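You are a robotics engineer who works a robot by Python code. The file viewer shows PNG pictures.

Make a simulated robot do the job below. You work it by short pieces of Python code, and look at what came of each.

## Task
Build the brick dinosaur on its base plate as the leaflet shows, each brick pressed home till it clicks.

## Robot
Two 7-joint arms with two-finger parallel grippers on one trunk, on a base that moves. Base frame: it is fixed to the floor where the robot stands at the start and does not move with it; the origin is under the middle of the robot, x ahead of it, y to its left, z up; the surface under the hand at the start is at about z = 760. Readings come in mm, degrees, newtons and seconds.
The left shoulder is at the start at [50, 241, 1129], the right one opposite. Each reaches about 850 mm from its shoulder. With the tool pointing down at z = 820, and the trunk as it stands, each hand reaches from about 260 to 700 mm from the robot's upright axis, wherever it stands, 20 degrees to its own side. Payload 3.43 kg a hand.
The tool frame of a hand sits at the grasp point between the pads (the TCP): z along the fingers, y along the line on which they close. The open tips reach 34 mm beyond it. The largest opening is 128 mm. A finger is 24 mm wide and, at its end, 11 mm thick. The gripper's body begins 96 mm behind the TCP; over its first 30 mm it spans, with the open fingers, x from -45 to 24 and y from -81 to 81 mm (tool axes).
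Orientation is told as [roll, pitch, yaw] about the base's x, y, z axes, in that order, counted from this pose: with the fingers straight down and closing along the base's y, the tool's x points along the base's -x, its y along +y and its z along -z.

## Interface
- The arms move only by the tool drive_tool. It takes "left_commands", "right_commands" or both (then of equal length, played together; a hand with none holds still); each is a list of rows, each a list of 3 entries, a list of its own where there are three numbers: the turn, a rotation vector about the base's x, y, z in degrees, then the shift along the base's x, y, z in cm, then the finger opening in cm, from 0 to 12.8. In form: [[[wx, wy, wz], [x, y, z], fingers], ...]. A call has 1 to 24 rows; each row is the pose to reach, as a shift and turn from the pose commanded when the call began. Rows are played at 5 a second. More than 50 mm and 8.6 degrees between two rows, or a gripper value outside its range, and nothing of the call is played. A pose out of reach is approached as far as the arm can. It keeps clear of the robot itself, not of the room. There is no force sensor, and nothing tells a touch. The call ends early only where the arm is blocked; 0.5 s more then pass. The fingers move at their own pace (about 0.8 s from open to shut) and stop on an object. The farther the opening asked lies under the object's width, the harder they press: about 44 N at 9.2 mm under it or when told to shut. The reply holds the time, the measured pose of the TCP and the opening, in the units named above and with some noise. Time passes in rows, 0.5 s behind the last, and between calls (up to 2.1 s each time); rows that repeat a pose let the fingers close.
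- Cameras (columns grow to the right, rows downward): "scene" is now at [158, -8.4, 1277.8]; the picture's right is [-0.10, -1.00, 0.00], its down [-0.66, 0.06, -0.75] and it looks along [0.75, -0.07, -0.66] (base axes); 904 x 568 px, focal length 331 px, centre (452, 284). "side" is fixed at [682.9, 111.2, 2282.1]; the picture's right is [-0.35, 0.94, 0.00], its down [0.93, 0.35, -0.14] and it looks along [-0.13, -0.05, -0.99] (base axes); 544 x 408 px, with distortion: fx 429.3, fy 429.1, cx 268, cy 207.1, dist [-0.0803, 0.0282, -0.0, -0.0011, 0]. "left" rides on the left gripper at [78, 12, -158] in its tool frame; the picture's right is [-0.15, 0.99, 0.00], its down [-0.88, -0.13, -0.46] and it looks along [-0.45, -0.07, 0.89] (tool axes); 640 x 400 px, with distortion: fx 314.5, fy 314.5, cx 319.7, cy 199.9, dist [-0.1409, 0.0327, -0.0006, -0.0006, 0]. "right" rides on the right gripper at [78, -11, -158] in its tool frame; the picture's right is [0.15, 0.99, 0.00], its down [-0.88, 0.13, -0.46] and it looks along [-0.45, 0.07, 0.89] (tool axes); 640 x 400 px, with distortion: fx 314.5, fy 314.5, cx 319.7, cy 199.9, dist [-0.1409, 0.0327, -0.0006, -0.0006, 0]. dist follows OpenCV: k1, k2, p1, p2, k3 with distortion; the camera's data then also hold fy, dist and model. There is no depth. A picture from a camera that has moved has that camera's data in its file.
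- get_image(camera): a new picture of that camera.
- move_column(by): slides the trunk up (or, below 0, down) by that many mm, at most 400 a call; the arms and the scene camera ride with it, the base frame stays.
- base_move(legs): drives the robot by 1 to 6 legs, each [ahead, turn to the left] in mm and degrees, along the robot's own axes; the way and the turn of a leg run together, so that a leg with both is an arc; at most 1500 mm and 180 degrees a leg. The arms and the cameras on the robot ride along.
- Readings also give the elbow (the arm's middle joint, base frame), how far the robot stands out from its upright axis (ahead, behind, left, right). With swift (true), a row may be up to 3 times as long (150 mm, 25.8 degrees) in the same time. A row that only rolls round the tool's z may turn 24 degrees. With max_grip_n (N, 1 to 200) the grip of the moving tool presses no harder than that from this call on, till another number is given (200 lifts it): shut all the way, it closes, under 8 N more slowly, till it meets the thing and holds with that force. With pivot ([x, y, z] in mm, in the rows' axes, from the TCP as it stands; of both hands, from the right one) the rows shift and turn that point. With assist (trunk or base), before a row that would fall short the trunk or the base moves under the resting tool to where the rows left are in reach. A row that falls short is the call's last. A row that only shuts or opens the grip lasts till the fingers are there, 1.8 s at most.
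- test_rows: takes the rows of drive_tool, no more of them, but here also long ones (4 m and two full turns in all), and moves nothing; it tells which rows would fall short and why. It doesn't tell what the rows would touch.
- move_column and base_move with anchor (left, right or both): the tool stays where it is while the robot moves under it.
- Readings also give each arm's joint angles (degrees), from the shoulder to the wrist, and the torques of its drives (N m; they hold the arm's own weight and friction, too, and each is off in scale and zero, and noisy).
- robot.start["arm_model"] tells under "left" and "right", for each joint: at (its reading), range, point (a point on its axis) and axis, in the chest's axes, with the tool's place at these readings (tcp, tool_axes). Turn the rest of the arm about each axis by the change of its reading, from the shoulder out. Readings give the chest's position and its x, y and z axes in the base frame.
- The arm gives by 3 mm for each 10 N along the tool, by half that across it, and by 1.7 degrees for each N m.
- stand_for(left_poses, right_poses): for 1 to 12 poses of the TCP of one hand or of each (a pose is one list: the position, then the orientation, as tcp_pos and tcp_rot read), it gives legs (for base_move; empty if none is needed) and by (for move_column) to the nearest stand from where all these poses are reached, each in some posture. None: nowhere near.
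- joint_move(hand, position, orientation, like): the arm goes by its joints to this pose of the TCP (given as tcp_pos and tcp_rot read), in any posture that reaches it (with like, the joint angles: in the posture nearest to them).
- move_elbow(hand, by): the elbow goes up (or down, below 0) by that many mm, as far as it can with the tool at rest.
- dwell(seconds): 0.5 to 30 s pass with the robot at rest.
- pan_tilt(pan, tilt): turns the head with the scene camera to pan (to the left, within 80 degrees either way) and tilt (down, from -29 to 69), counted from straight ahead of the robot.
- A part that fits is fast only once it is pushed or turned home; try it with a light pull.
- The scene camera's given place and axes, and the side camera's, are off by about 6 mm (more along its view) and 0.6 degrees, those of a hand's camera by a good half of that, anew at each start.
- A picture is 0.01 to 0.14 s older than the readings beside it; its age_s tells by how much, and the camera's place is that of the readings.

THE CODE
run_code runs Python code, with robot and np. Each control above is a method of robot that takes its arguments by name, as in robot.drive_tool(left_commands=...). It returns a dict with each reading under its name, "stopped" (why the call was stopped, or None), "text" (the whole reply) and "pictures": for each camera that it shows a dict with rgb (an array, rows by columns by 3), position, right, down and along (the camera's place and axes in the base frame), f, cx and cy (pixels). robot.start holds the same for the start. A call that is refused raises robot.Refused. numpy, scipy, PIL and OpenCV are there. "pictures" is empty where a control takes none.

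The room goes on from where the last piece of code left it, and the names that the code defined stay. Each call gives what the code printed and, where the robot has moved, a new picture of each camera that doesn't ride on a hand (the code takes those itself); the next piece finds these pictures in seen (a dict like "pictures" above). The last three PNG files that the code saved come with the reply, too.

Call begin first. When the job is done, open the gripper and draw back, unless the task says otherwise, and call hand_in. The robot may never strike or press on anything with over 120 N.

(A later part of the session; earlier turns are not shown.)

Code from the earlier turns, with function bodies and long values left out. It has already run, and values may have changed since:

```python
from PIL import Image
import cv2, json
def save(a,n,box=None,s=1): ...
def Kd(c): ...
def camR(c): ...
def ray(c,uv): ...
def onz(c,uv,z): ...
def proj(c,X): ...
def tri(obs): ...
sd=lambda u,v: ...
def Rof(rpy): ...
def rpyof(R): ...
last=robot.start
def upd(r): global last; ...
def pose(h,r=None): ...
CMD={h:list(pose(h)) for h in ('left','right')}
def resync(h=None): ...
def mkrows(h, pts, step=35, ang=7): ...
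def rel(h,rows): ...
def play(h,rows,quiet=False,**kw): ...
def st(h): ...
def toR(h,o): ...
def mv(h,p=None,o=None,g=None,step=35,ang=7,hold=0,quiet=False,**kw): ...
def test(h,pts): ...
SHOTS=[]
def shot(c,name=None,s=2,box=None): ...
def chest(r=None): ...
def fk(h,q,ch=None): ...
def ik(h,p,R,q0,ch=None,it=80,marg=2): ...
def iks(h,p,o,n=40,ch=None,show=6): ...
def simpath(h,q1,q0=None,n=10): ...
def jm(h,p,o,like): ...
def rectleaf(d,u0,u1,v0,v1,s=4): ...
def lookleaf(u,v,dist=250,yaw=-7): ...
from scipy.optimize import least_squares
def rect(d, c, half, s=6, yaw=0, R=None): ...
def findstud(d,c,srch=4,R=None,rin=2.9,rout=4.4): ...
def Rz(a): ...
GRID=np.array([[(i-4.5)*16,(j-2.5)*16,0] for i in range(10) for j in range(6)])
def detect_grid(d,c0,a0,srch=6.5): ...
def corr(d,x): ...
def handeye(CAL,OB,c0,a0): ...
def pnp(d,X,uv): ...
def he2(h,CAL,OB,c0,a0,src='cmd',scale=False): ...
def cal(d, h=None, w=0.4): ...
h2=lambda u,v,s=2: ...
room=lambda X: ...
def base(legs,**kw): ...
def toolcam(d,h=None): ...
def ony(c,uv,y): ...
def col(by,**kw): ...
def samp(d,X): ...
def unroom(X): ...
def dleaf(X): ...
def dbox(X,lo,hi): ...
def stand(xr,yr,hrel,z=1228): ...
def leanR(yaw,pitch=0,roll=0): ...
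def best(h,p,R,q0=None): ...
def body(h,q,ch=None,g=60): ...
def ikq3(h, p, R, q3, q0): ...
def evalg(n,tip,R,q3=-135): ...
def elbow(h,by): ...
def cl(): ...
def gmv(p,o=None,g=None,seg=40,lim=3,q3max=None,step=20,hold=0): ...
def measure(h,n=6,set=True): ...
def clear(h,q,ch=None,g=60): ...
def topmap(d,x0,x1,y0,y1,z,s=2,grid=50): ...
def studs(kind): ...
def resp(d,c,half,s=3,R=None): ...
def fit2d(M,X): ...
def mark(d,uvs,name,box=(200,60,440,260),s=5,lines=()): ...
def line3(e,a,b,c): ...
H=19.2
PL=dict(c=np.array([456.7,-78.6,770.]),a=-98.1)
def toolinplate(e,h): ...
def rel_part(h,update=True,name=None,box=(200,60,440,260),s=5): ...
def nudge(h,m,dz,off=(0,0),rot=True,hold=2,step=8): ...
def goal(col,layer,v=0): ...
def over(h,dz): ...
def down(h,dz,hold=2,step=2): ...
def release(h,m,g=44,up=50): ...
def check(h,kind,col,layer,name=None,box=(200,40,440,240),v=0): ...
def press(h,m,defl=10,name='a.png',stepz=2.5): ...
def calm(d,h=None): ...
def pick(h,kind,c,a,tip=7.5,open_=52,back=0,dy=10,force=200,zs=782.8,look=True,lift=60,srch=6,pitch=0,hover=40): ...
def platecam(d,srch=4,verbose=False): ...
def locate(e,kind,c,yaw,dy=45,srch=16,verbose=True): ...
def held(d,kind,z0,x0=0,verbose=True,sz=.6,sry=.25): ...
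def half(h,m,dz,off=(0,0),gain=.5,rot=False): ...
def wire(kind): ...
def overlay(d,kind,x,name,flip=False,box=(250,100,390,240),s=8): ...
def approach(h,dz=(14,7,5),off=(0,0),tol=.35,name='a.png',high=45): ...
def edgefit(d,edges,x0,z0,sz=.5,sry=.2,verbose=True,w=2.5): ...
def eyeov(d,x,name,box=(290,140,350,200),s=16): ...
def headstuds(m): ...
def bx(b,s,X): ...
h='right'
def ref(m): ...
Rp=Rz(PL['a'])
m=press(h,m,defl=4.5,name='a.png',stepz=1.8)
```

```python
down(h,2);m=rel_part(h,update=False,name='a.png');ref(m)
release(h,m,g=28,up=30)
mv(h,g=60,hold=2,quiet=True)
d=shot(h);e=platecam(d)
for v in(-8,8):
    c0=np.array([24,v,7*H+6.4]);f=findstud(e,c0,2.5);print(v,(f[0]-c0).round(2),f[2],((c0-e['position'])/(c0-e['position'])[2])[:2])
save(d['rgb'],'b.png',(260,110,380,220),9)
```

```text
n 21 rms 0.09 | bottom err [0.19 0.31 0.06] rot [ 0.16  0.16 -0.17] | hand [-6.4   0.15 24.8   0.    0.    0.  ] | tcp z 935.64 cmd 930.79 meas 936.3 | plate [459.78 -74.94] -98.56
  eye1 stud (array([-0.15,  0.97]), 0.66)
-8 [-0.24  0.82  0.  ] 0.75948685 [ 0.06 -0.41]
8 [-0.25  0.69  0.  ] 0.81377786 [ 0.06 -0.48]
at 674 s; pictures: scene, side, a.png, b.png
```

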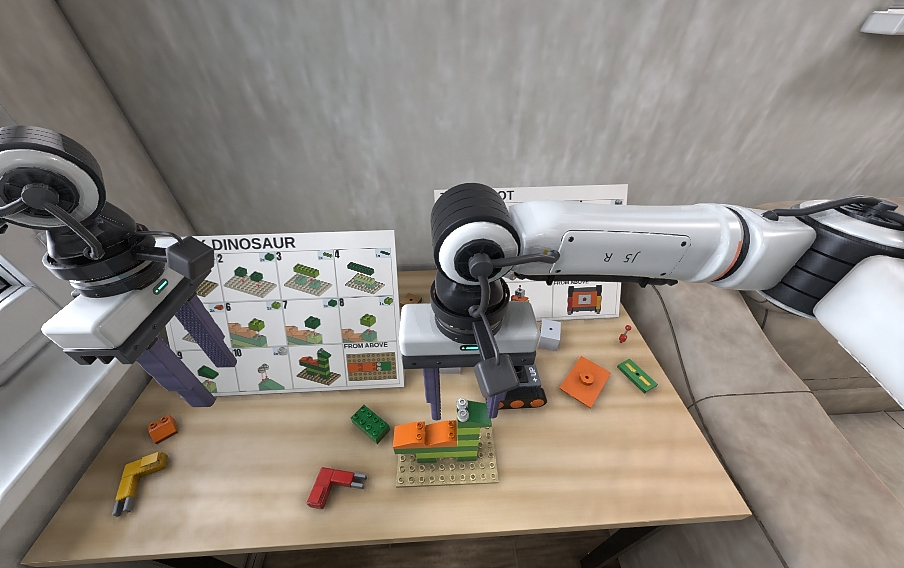

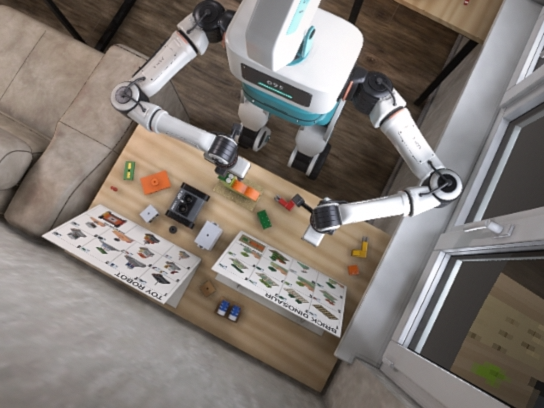

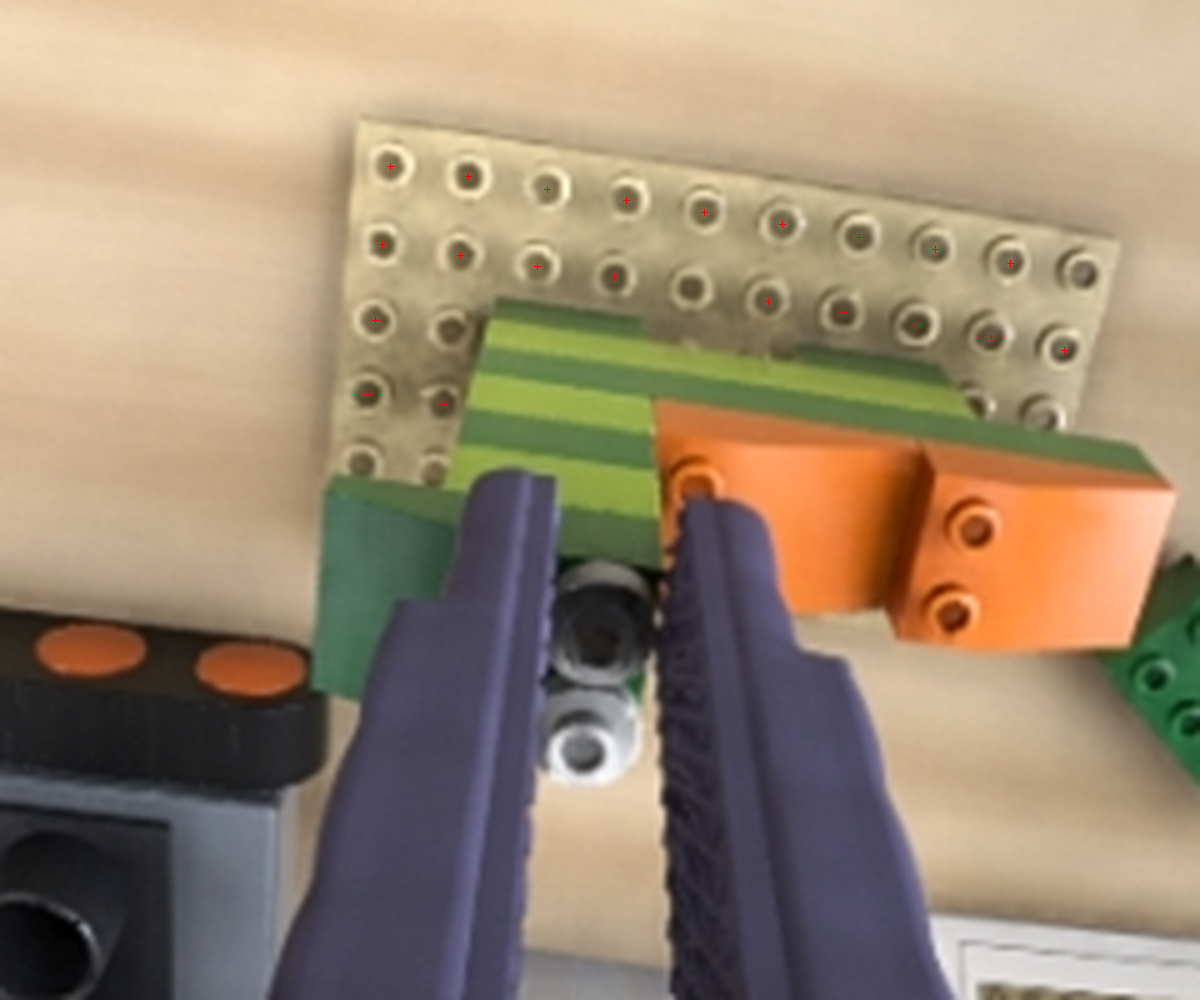

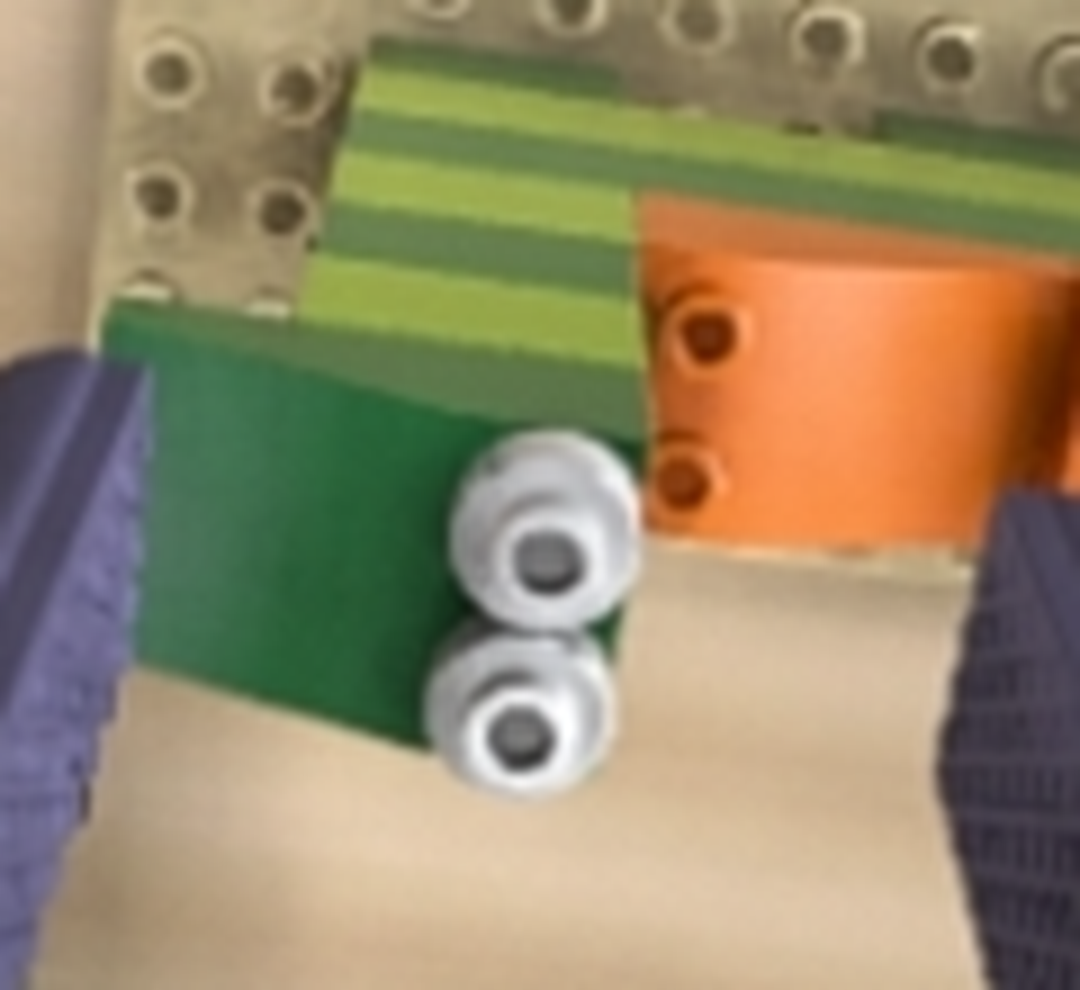

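```python
Rv=Rof((0,0,PL['a']+90));W=[]
mv(h,np.r_[CMD[h][0][:2],990],g=110,quiet=True)
for du,dv in((-70,15),(-30,15),(90,15),(50,15),(24,30)):
    p=PL['c']+Rz(PL['a'])@[du,dv,0];p[2]=990
    mv(h,p,Rv,hold=3,quiet=True);d=shot(h);e=platecam(d);W.append(e)
    o=[]
    for v in(-8,8):
        c0=np.array([24,v,7*H+6.4]);f=findstud(e,c0,2.5);o.append(f)
        print(du,'n',e['n'],v,None if f[0] is None else ((f[0]-c0).round(2),round(float(f[2]),2)),((c0-e['position'])/(c0-e['position'])[2])[:2])
    e['eyes']=o
save(W[0]['rgb'],'a.png',None,2);save(W[2]['rgb'],'b.png',None,2)
```

```text
-70 n 27 -8 (array([0.26, 1.29, 0.  ]), 0.74) [-0.35 -0.23]
-70 n 27 8 (array([-0.  ,  1.16,  0.  ]), 0.8) [-0.35 -0.3 ]
-30 n 24 -8 (array([-0.21,  1.08,  0.  ]), 0.77) [-0.17 -0.24]
-30 n 24 8 (array([-0.31,  0.99,  0.  ]), 0.8) [-0.17 -0.3 ]
90 n 21 -8 (array([-0.23,  0.6 ,  0.  ]), 0.8) [ 0.33 -0.24]
90 n 21 8 (array([-0.27,  0.62,  0.  ]), 0.76) [ 0.33 -0.31]
50 n 24 -8 (array([-0.34,  0.63,  0.  ]), 0.8) [ 0.16 -0.24]
50 n 24 8 (array([-0.46,  0.55,  0.  ]), 0.79) [ 0.16 -0.31]
24 n 24 -8 (array([-0.52,  1.24,  0.  ]), 0.81) [ 0.04 -0.18]
24 n 24 8 (array([-0.51,  1.21,  0.  ]), 0.76) [ 0.04 -0.24]
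at 681 s; pictures: scene, side, a.png, b.png
```

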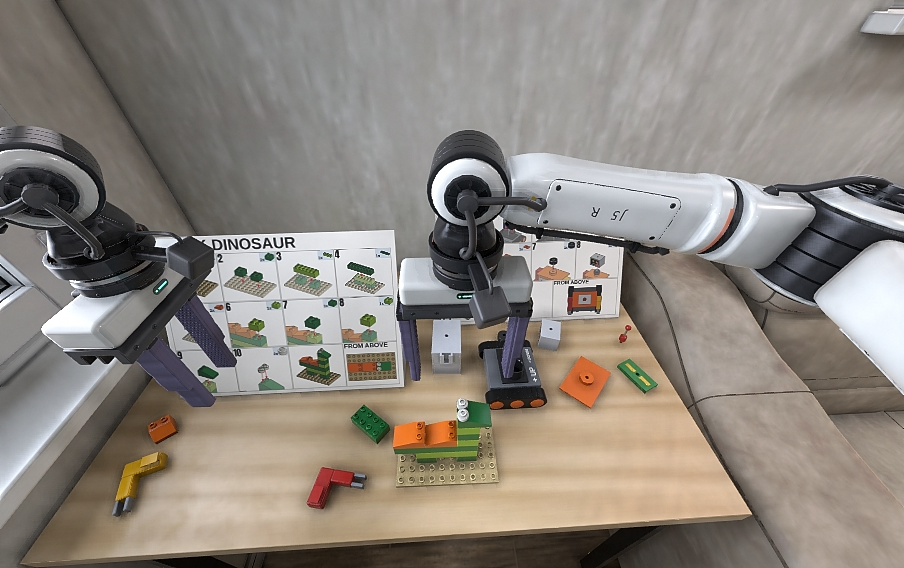

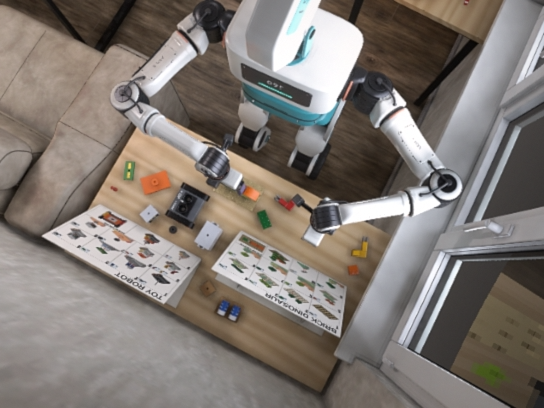

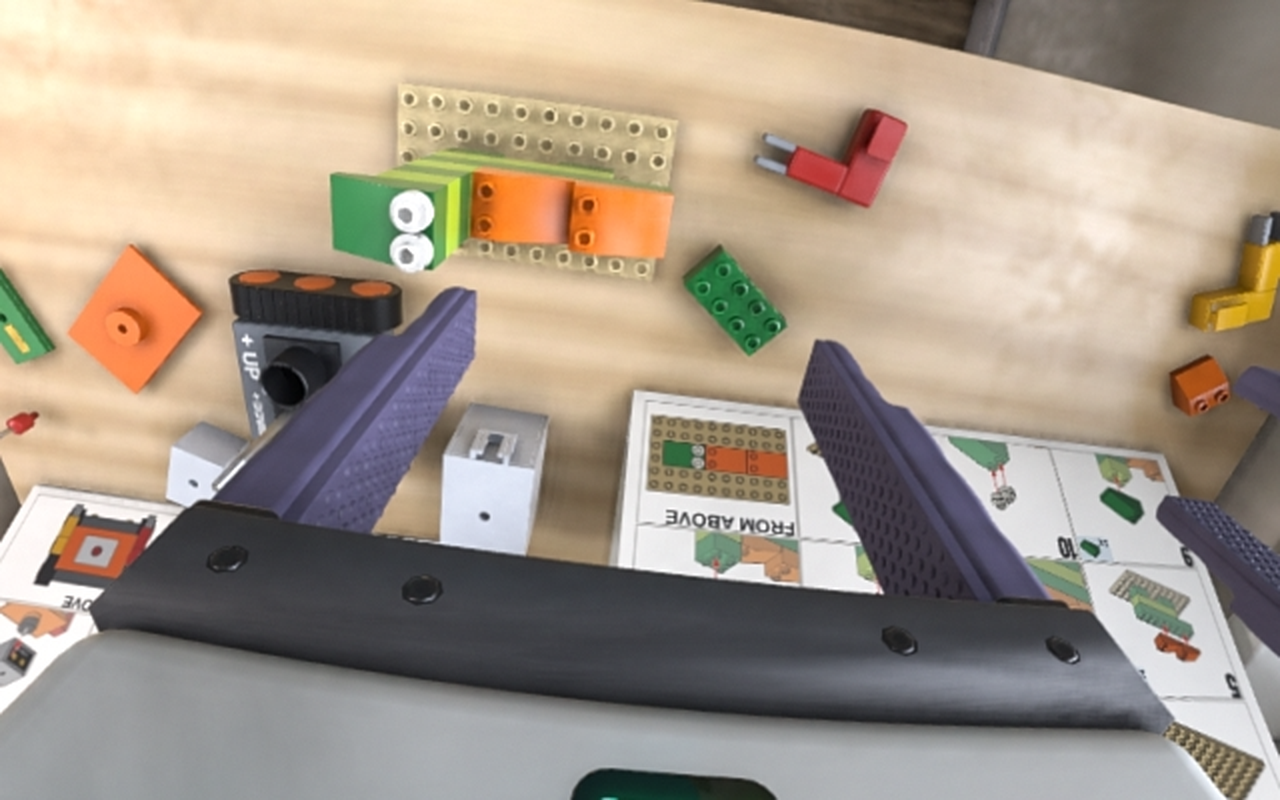

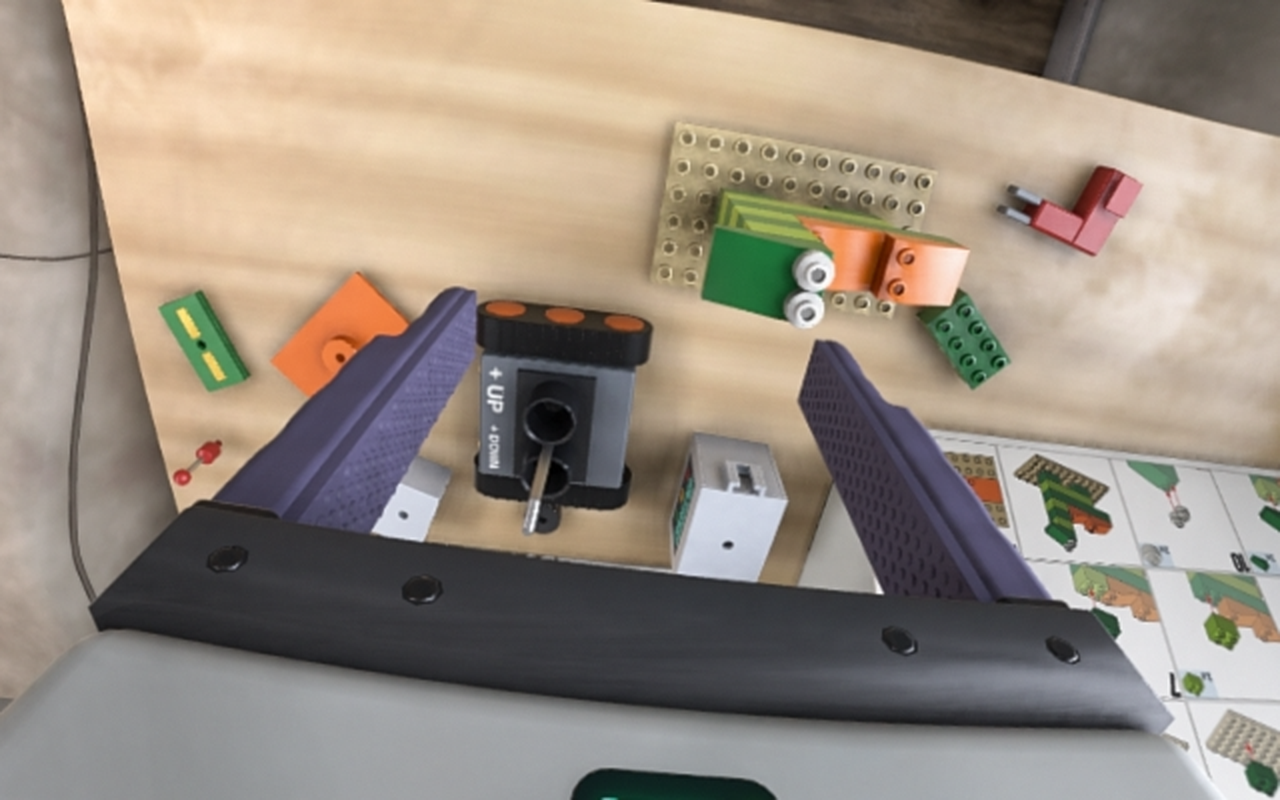

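```python
def look(du,dv,rel,z=990):
    p=PL['c']+Rz(PL['a'])@[du,dv,0];p[2]=z
    mv(h,p,Rof((0,0,PL['a']+rel)),hold=3,quiet=True);d=shot(h);e=platecam(d);W.append(e);o=[]
    for v in(-8,8):
        c0=np.array([24,v,7*H+6.4]);f=findstud(e,c0,2.5);o.append(f)
        print(du,dv,rel,'n',e['n'],v,None if f[0] is None else ((f[0]-c0).round(2),round(float(f[2]),2)),((c0-e['position'])/(c0-e['position'])[2])[:2])
    e['eyes']=o;return e
p=PL['c']+Rz(PL['a'])@[24,0,0];p[2]=995
r=test(h,[(p,Rof((0,0,PL['a']))),(p,Rof((0,0,PL['a']-90)))])
if 'every row' in r['text']:
    e=look(24,0,0,995);save(e['rgb'],'a.png',(200,30,440,260),5)
    e=look(24,0,-90,995);save(e['rgb'],'b.png',(200,30,440,260),5)
```

```text
every row is in reach
24 0 0 n 30 -8 (array([-0.57,  0.74,  0.  ]), 0.77) [-0.32 -0.02]
24 0 0 n 30 8 (array([-0.8 ,  0.71,  0.  ]), 0.74) [-0.32 -0.09]
24 0 -90 n 17 -8 (array([-0.22,  1.06,  0.  ]), 0.77) [-0.04  0.37]
24 0 -90 n 17 8 (array([-0.38,  0.98,  0.  ]), 0.79) [-0.04  0.3 ]
at 687 s; pictures: scene, side, a.png, b.png
```

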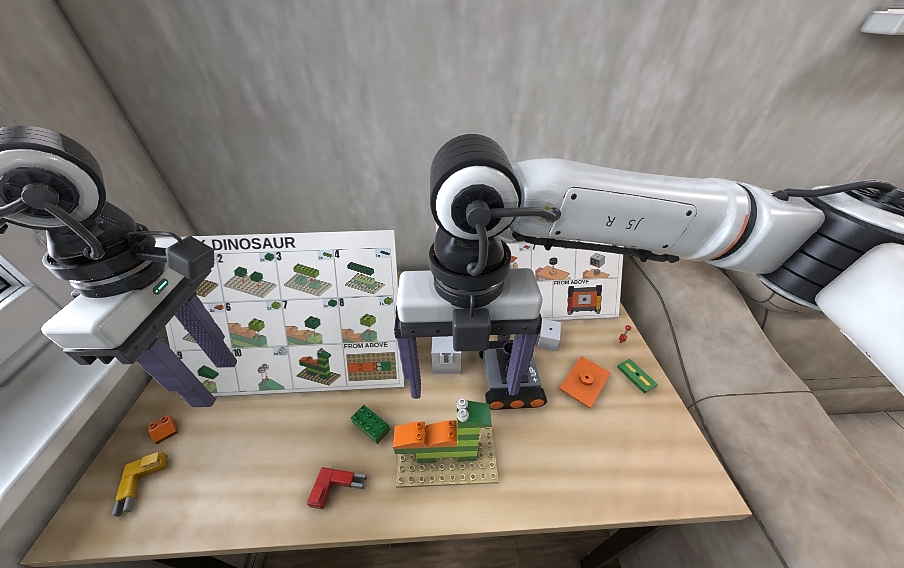

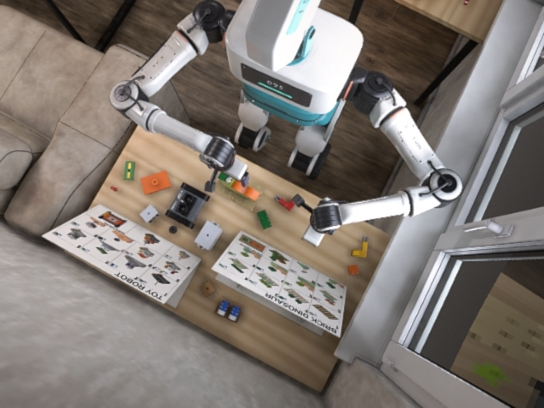

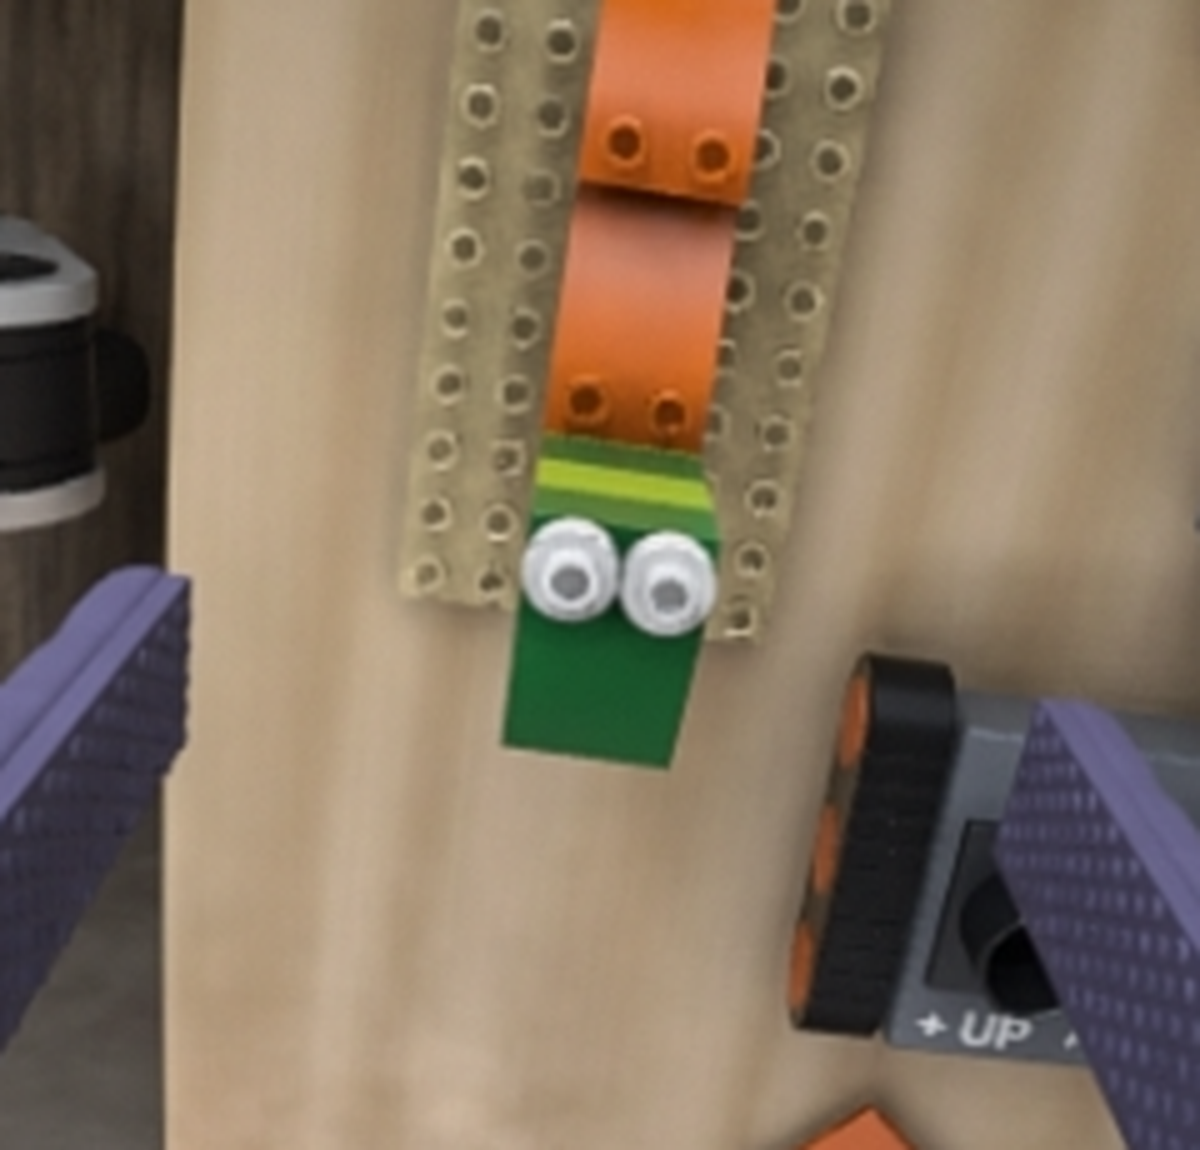

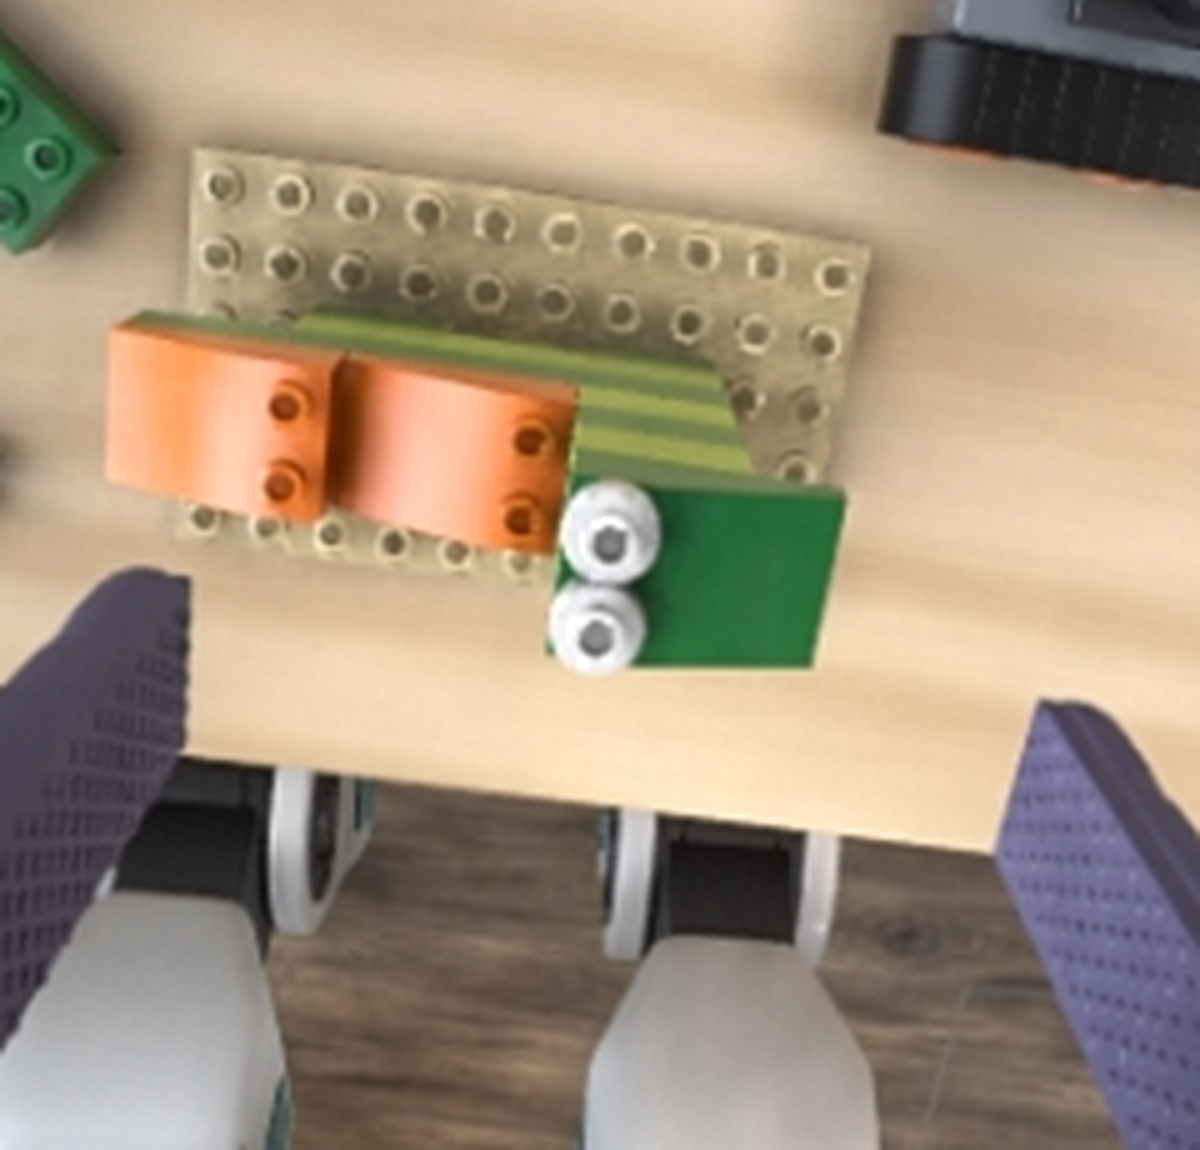

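```python
T={'o1n':[-40,-8,4*H],'o1f':[-40,8,4*H],'o2n':[8,-8,4*H],'o2f':[8,8,4*H],'en':[24,-8,7*H+6.4],'ef':[24,8,7*H+6.4]}
OB=[]
for e in W:
    o={}
    for k,x in T.items():
        uv=proj(e,np.array(x,float))[0]
        if not(8<uv[0]<632 and 8<uv[1]<275): continue
        f=findstud(e,np.array(x,float),2.5)
        if f[0] is not None and f[2]>.6: o[k]=f[1]
        print(k,None if f[0] is None else ((f[0]-x)[:2].round(2),round(float(f[2]),2)),end=' ')
    print()
    G=proj(e,GRID);idx=[np.linalg.norm(G-uv,axis=1).argmin() for uv in e['uv']]
    OB.append((GRID[idx],np.array(e['uv']),o))
keys=list(T)
def res(x):
    r=[];X={k:np.array(T[k])+x[3*i:3*i+3] for i,k in enumerate(keys)}
    for j,(e,(G,uv,o)) in enumerate(zip(W,OB)):
        f=corr(e,x[18+6*j:24+6*j]);r+=list((proj(f,G)-uv).ravel())
        for k,u in o.items(): r+=list(proj(f,X[k])[0]-u)
    return np.array(r)/.1
s=least_squares(res,np.zeros(18+6*len(W)),loss='soft_l1',f_scale=2.)
C=np.linalg.inv(s.jac.T@s.jac)
for i,k in enumerate(keys): print(k,s.x[3*i:3*i+3].round(2),'+-',np.sqrt(np.diag(C))[3*i:3*i+3].round(2))
print(np.sqrt(np.mean(s.fun**2))*.1)
```

```text
o1n (array([0.17, 0.58]), 0.79) o1f (array([0.13, 0.5 ]), 0.82) o2n (array([-0.09,  0.44]), 0.76) o2f (array([-0.17,  0.54]), 0.66) en (array([0.26, 1.29]), 0.74) ef (array([-0.  ,  1.16]), 0.8) 
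o1n (array([-0.05,  0.42]), 0.81) o1f (array([-0.27,  0.54]), 0.71) o2n (array([-0.24,  0.27]), 0.73) o2f (array([-0.46,  0.39]), 0.73) en (array([-0.21,  1.08]), 0.77) ef (array([-0.31,  0.99]), 0.8) 
o1n (array([-0.53,  0.29]), 0.61) o1f (array([-0.19,  0.3 ]), 0.66) o2n None o2f None en (array([-0.23,  0.6 ]), 0.8) ef (array([-0.27,  0.62]), 0.76) 
o1n (array([-0.17,  0.3 ]), 0.62) o1f (array([0.  , 0.36]), 0.68) o2n (array([-0.58, -0.13]), 0.57) o2f None en (array([-0.34,  0.63]), 0.8) ef (array([-0.46,  0.55]), 0.79) 
o1n (array([-0.22,  0.59]), 0.72) o1f (array([-0.36,  0.52]), 0.68) o2n (array([-0.37,  0.63]), 0.61) o2f (array([-0.03,  0.31]), 0.55) en (array([-0.52,  1.24]), 0.81) ef (array([-0.51,  1.21]), 0.76) 
o1n (array([-0.26,  0.07]), 0.77) o1f (array([-0.38,  0.24]), 0.77) o2n (array([-0.63, -0.1 ]), 0.68) o2f (array([-0.58,  0.24]), 0.64) en (array([-0.57,  0.74]), 0.77) ef (array([-0.8 ,  0.71]), 0.74) 
o1n (array([-0.08,  0.24]), 0.58) o1f (array([-0.17,  0.31]), 0.66) o2n (array([-0.28,  0.25]), 0.63) o2f (array([-0.33,  0.43]), 0.63) en (array([-0.22,  1.06]), 0.77) ef (array([-0.38,  0.98]), 0.79) 
o1n [-0.22  0.4   0.44] +- [0.15 0.13 0.47]
o1f [-0.32  0.52 -0.16] +- [0.14 0.13 0.44]
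o2n [-0.44  0.36 -0.24] +- [0.12 0.13 0.47]
o2f [-0.52  0.52 -0.36] +- [0.12 0.13 0.48]
en [-0.47  1.18 -0.29] +- [0.19 0.22 0.6 ]
ef [-0.58  1.18 -0.48] +- [0.19 0.23 0.59]
0.08406248899696774
at 687 s; pictures: none, as the robot has not moved
```

```python
def offs(d):
    e=platecam(d);s=''
    for k,x in T.items():
        x=np.array(x,float);uv=proj(e,x)[0]
        if not(8<uv[0]<632 and 8<uv[1]<275): continue
        f=findstud(e,x,2.5)
        if f[0] is not None and f[2]>.6: s+=' %s %s'%(k,(f[0]-x)[:2].round(2))
    return 'n%d'%e['n']+s
idx=[d['i'] for d in SHOTS if d['cam']=='right' and np.linalg.norm(d['cmd']['right'][0]-[455,-100,950])<45 and d['r'].get('time',d['r'].get('t',0))>0]
print(len(idx),[k for k in last.keys()][:8])
for d in SHOTS[-60:]:
    if d['cam']=='right' and np.linalg.norm(d['cmd']['right'][0]-[455,-100,950])<45:
        try: print(d['i'],d['cmd']['right'][0].round(1),offs(d))
        except Exception as ex_: print(d['i'],'fail')
```

```text
47 ['stopped', 'text', 't', 'left_tcp_pos', 'left_tcp_rot', 'left_grip_width', 'left_joint angles', 'left_joint torques']
237 [ 454.4 -107.8  913.1] n26 o1n [-0.21  0.09] o1f [-0.2   0.07] o2n [-0.31  0.14] o2f [-0.39  0.11]
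238 [ 454.4 -107.8  911.2] n24 o1n [-0.14  0.08] o1f [-0.1   0.19] o2n [-0.22  0.11] o2f [-0.29  0.1 ]
239 [ 454.4 -107.8  969.5] n29 o1n [ 0.01 -0.06] o1f [ 0.01 -0.19] o2n [-0.23 -0.04] o2f [-0.11 -0.11] en [-2.35 -0.18] ef [-2.19 -0.57]
244 [ 464.2 -100.8  958.4] n25 o1n [-0.4  -0.12] o1f [-0.43 -0.12] o2n [-0.33 -0.13] o2f [-0.46 -0.03] en [-0.14 -2.07]
245 [ 465.1 -100.7  951. ] n22 o1n [-0.27 -0.25] o1f [-0.19 -0.23] o2n [-0.39 -0.3 ] o2f [-0.33 -0.18] en [ 0.1 -2.4]
246 [ 465.1 -100.7  951. ] n21 o1n [-0.16 -0.22] o1f [-0.08 -0.2 ] o2n [-0.29 -0.26] o2f [-0.23 -0.16] en [ 0.29 -2.35]
247 [ 465.2 -101.1  946.1] n23 o1n [-0.08 -0.12] o1f [-0.07 -0.25] o2n [-0.22 -0.17] o2f [-0.25 -0.15] en [ 0.24 -2.32]
248 [ 465.1 -101.3  943.5] n22 o1n [-0.07 -0.23] o1f [-0.17 -0.28] o2n [-0.18 -0.41] o2f [-0.24 -0.47]
249 [ 465.1 -101.3  941.5] n21 o1n [-0.02  0.07] o1f [-0.01 -0.05] o2n [-0.15 -0.21] o2f [-0.21 -0.08] en [ 0.42 -2.08]
250 [ 465.1 -101.3  939.5] n22 o1n [-0.01  0.06] o1f [-0.01 -0.06] o2n [-0.21 -0.18] o2f [-0.29 -0.17] en [ 0.44 -2.1 ]
251 [ 465.1 -101.3  937.5] n23 o1n [-0.02  0.08] o1f [ 0.01 -0.06] o2n [-0.18 -0.18] o2f [-0.23 -0.1 ] en [ 0.46 -1.99]
252 [ 465.1 -101.3  942.6] n25 o1n [-0.03 -0.03] o1f [-0.17  0.02] o2n [-0.21 -0.02] en [ 0.2  -2.14]
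253 [ 464.6 -101.1  941.1] n25 o1n [-0.09 -0.01] o1f [-0.22 -0.03] o2n [-0.28  0.03] en [ 0.15 -2.06]
254 [ 464.3 -101.   939.9] n26 o1n [-0.01 -0.08] o1f [-0.14 -0.26] o2n [-0.27 -0.2 ] en [ 0.22 -2.27]
255 [ 464.3 -101.   938.1] n23 o1n [-0.17 -0.12] o1f [-0.09 -0.13] o2n [-0.25 -0.15] en [ 0.2 -2.2]
256 [ 464.3 -101.   936.3] n26 o1n [-0.17 -0.17] o1f [-0.21 -0.07] o2n [-0.35 -0.25] en [ 0.02 -2.3 ]
257 [ 464.3 -101.   934.5] n23 o1n [-0.19  0.06] o1f [-0.18  0.03] o2n [-0.35 -0.04] en [ 0.07 -2.03]
258 [ 464.3 -101.   933.2] n24 o1n [-0.22 -0.  ] o1f [-0.29  0.08] en [-0.18 -1.94]
259 [ 464.3 -101.   931.7] n24 o1n [-0.07  0.29] o1f [-0.2   0.22] o2n [-0.25  0.23] en [ 0.03 -1.55]
260 [ 464.3 -101.   975.3] n21 o1n [-0.16  0.09] o1f [-0.24  0.02] o2f [-0.22 -0.11] en [ 0.21 -1.73] ef [-0.19  0.04]
275 [441.8 -97.4 965.6] n19 o1n [-0.39 -0.06] o1f [-0.33  0.07] o2n [-0.55 -0.02]
276 [442.1 -97.8 951.1] n20 o1n [0.04 0.1 ] o1f [ 0.01 -0.05] o2n [0.08 0.08] ef [-0.09  0.22]
277 [441.6 -97.  945.5] n21 o1n [-0.1  -0.05] o1f [-0.06 -0.03] o2n [-0.16 -0.13] ef [-0.28  0.26]
278 [441.  -97.2 945.5] n19 o1n [0.06 0.17] o1f [0.04 0.19] o2n [-0.05 -0.01] ef [-0.01  0.46]
279 [440.8 -97.1 943.9] n22 o1n [0.1  0.05] o1f [0.11 0.08] o2n [-0.03 -0.1 ] ef [0.01 0.23]
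280 [440.9 -97.  942.2] n20 o1n [0.08 0.2 ] o1f [0.05 0.15] ef [-0.03  0.28]
281 [441.2 -96.9 941. ] n22 o1n [-0.11  0.07] o1f [-0.02  0.01] ef [-0.34  0.39]
282 [441.4 -96.9 939.8] n21 o1n [-0.08  0.08] o1f [ 0.02 -0.01] ef [-0.35  0.26]
283 [442.  -96.9 939.5] n22 o1n [-0.17 -0.04] o1f [-0.21  0.01] ef [-0.51  0.32]
284 [442.2 -96.9 938.2] n22 o1n [0.01 0.15] o1f [ 0.01 -0.02] ef [-0.1   0.39]
285 [442.2 -96.9 936.4] n21 o1n [-0.16  0.18] o1f [-0.14  0.22] ef [-0.24  0.54]
286 [442.2 -96.9 934.6] n22 o1n [-0.18  0.18] o1f [-0.2   0.22] ef [-0.37  0.62]
287 [442.2 -96.9 932.8] n21 o1n [-0.21  0.19] o1f [-0.23  0.14] ef [-0.61  0.58]
288 [442.2 -96.9 930.8] n21 o1n [-0.09  0.41] o1f [0.03 0.38] ef [-0.15  0.97]
289 [442.2 -96.9 965.3] n22 o1n [-0.18  0.2 ] o2n [-0.33  0.12] en [-0.24  0.82] ef [-0.25  0.69]
at 687 s; pictures: none, as the robot has not moved
```

```python
p=PL['c']+Rz(PL['a'])@[24,0,0];p[2]=995
mv(h,p,Rof((0,0,PL['a'])),quiet=True);mv(h,p,Rof((0,0,PL['a']+90)),quiet=True)
NEW={}
for i in(260,239):
    pc,Rc=SHOTS[i]['cmd']['right'];print(i,SHOTS[i]['r']['right_tcp_pos'],SHOTS[i]['r']['right_tcp_rot'])
    mv(h,np.r_[pc[:2],995],Rc,quiet=True);mv(h,pc,Rc,g=70,hold=3,step=10,quiet=True)
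    for j in range(2):
        d=shot(h);print(' new',last['right_tcp_pos'],last['right_tcp_rot'],offs(d))
    print(' old',offs(SHOTS[i]));NEW[i]=d
def direct(da,db):
    # homography from plate studs, then parallax of raised studs
    ea,eb=platecam(da),platecam(db)
    def tab(e):
        G=proj(e,GRID);return {np.linalg.norm(G-uv,axis=1).argmin():uv for uv in e['uv']}
    A,B=tab(ea),tab(eb);ks=[k for k in A if k in B];print(len(ks),'mean px shift',np.mean([B[k]-A[k] for k in ks],0),'cam',eb['position']-ea['position'])
    for k,x in T.items():
        fa,fb=findstud(ea,np.array(x,float),2.5),findstud(eb,np.array(x,float),2.5)
        if fa[0] is not None and fb[0] is not None: print(k,(fb[1]-fa[1]).round(2),round(float(fa[2]),2),round(float(fb[2]),2))
direct(SHOTS[260],NEW[260]);direct(SHOTS[239],NEW[239])
```

```text
260 [463.3, -100.7, 972.9] [0.4, 0.1, -8.1]
 new [464.0, -101.5, 974.4] [0.3, 0.3, -8.1] n22 o1n [-0.16  0.32] o1f [-0.26  0.33] o2n [-0.38  0.19] o2f [-0.31  0.16] en [-0.37  0.71] ef [-0.47  0.65]
 new [464.0, -101.5, 974.4] [0.3, 0.3, -8.1] n23 o1n [-0.13  0.2 ] o1f [-0.14  0.29] o2n [-0.33  0.1 ] o2f [-0.27  0.06] en [-0.26  0.53] ef [-0.37  0.38]
 old n21 o1n [-0.16  0.09] o1f [-0.24  0.02] o2f [-0.22 -0.11] en [ 0.21 -1.73] ef [-0.19  0.04]
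239 [453.6, -107.7, 967.5] [0.2, -0.2, -98.4]
 new [453.5, -106.7, 968.9] [0.1, -0.2, -98.2] n30 o1n [-0.2   0.18] o1f [-0.17  0.03] o2n [-0.36  0.13] o2f [-0.39  0.08] en [-0.6   0.36] ef [-0.45  0.35]
 new [453.5, -106.7, 968.9] [0.1, -0.2, -98.2] n30 o1n [-0.21  0.23] o1f [-0.17  0.05] o2n [-0.38  0.16] o2f [-0.4   0.11] en [-0.58  0.43] ef [-0.45  0.39]
 old n29 o1n [ 0.01 -0.06] o1f [ 0.01 -0.19] o2n [-0.23 -0.04] o2f [-0.11 -0.11] en [-2.35 -0.18] ef [-2.19 -0.57]
20 mean px shift [0.59 1.73] cam [-0.31  0.45  1.38]
o1n [0.23 1.49] 0.69 0.71
o1f [0.14 1.58] 0.64 0.71
o2n [0.57 1.46] 0.57 0.63
o2f [0.53 1.52] 0.7 0.67
en [0.62 4.15] 0.81 0.84
ef [0.66 1.42] 0.8 0.81
29 mean px shift [-0.14 -0.13] cam [-0.57 -0.42  1.28]
o1n [ 0.4  -0.07] 0.76 0.76
o1f [0.23 0.03] 0.8 0.83
o2n [ 0.13 -0.29] 0.67 0.68
o2f [ 0.09 -0.4 ] 0.73 0.7
en [0.39 2.2 ] 0.85 0.75
ef [0.66 2.24] 0.84 0.76
at 700 s; pictures: scene, side
```

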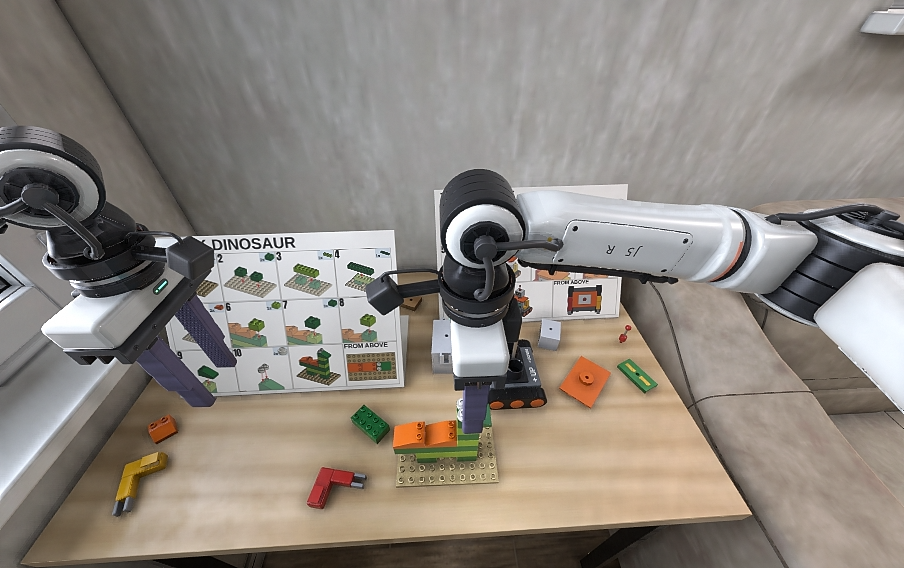

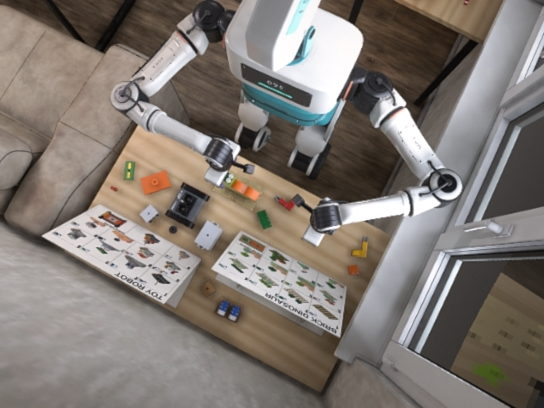

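```python
def bundle(ds,keys):
    Es=[];OB=[]
    for d in ds:
        try: e=platecam(d)
        except Exception: continue
        if e['n']<17: continue
        o={}
        for k in keys:
            x=np.array(T[k],float);uv=proj(e,x)[0]
            if not(8<uv[0]<632 and 8<uv[1]<275): continue
            f=findstud(e,x,2.)
            if f[0] is not None and f[2]>.62: o[k]=f[1]
        if not o: continue
        G=proj(e,GRID);idx=[np.linalg.norm(G-uv,axis=1).argmin() for uv in e['uv']]
        Es.append(e);OB.append((GRID[idx],np.array(e['uv']),o))
    n=3*len(keys)
    def res(x):
        r=[];X={k:np.array(T[k])+x[3*i:3*i+3] for i,k in enumerate(keys)}
        for j,(e,(G,uv,o)) in enumerate(zip(Es,OB)):
            f=corr(e,x[n+6*j:n+6+6*j]);r+=list((proj(f,G)-uv).ravel())
            for k,u in o.items(): r+=list(proj(f,X[k])[0]-u)
        return np.r_[np.array(r)/.1,x[2:n:3]/.3]
    s=least_squares(res,np.zeros(n+6*len(Es)),loss='soft_l1',f_scale=2.);C=np.linalg.inv(s.jac.T@s.jac)
    print(len(Es),'views')
    for i,k in enumerate(keys): print(' ',k,s.x[3*i:3*i+3].round(2),'+-',np.sqrt(np.diag(C))[3*i:3*i+3].round(2))
ok=['o1n','o1f','o2n','o2f']
bundle([SHOTS[i] for i in(232,234,236,238,239,244,245,247) if SHOTS[i]['cam']=='right'],ok)
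bundle([SHOTS[i] for i in(260,275,276,277,278,279)],ok)
bundle([SHOTS[289]]+SHOTS[-4:],ok+['en','ef'])
```

```text
8 views
  o1n [-0.15 -0.05  0.14] +- [0.09 0.11 0.2 ]
  o1f [-0.16 -0.07  0.03] +- [0.09 0.11 0.19]
  o2n [-0.23 -0.03 -0.17] +- [0.1  0.11 0.23]
  o2f [-0.29 -0.    0.03] +- [0.1  0.11 0.19]
6 views
  o1n [-0.13 -0.26 -0.05] +- [0.15 0.22 0.29]
  o1f [-0.13 -0.27  0.03] +- [0.15 0.21 0.29]
  o2n [-0.18 -0.38 -0.01] +- [0.15 0.24 0.3 ]
  o2f [-0.16 -0.43  0.  ] +- [0.17 0.23 0.3 ]
5 views
  o1n [-0.33  0.22 -0.09] +- [0.13 0.14 0.2 ]
  o1f [-0.28  0.12  0.27] +- [0.13 0.15 0.23]
  o2n [-0.51  0.15 -0.04] +- [0.13 0.15 0.21]
  o2f [-0.48  0.14 -0.1 ] +- [0.13 0.15 0.21]
  en [-0.67  0.56 -0.08] +- [0.22 0.25 0.2 ]
  ef [-0.68  0.44  0.11] +- [0.22 0.25 0.2 ]
at 700 s; pictures: none, as the robot has not moved
```

```python
mv(h,np.r_[CMD[h][0][:2],1020],g=80,quiet=True)
r=test(h,[(np.array([400,-350,1030.]),leanR(-40))])
mv(h,[400,-350,1030],leanR(-40),hold=2)
ds=shot('side');s0=robot.start['pictures']['side']['rgb']
b=(80,100,400,400)
Image.fromarray(np.hstack([cv2.resize(im[b[1]:b[3],b[0]:b[2]],None,fx=3,fy=3,interpolation=cv2.INTER_CUBIC) for im in(s0,ds['rgb'])])).save('a.png')
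dsc=shot('scene','b.png',6,(280,330,530,500))
print(last['left_tcp_pos'],last['left_grip_width'],last['right_tcp_pos'],last['right_grip_width'])
```

```text
every row is in reach
right t 703.5 [ 400.6 -349.6 1026.9] [  0.    0.  -40.1] err [ 0.6  0.4 -3.1] grip 79.9 q [ 81.6  71.9 -65.9 126.9 -82.3 104.4 -89.5]
[519.8, 208.9, 999.6] 44.4 [400.6, -349.6, 1026.9] 79.9
at 703 s; pictures: scene, side, a.png, b.png
```

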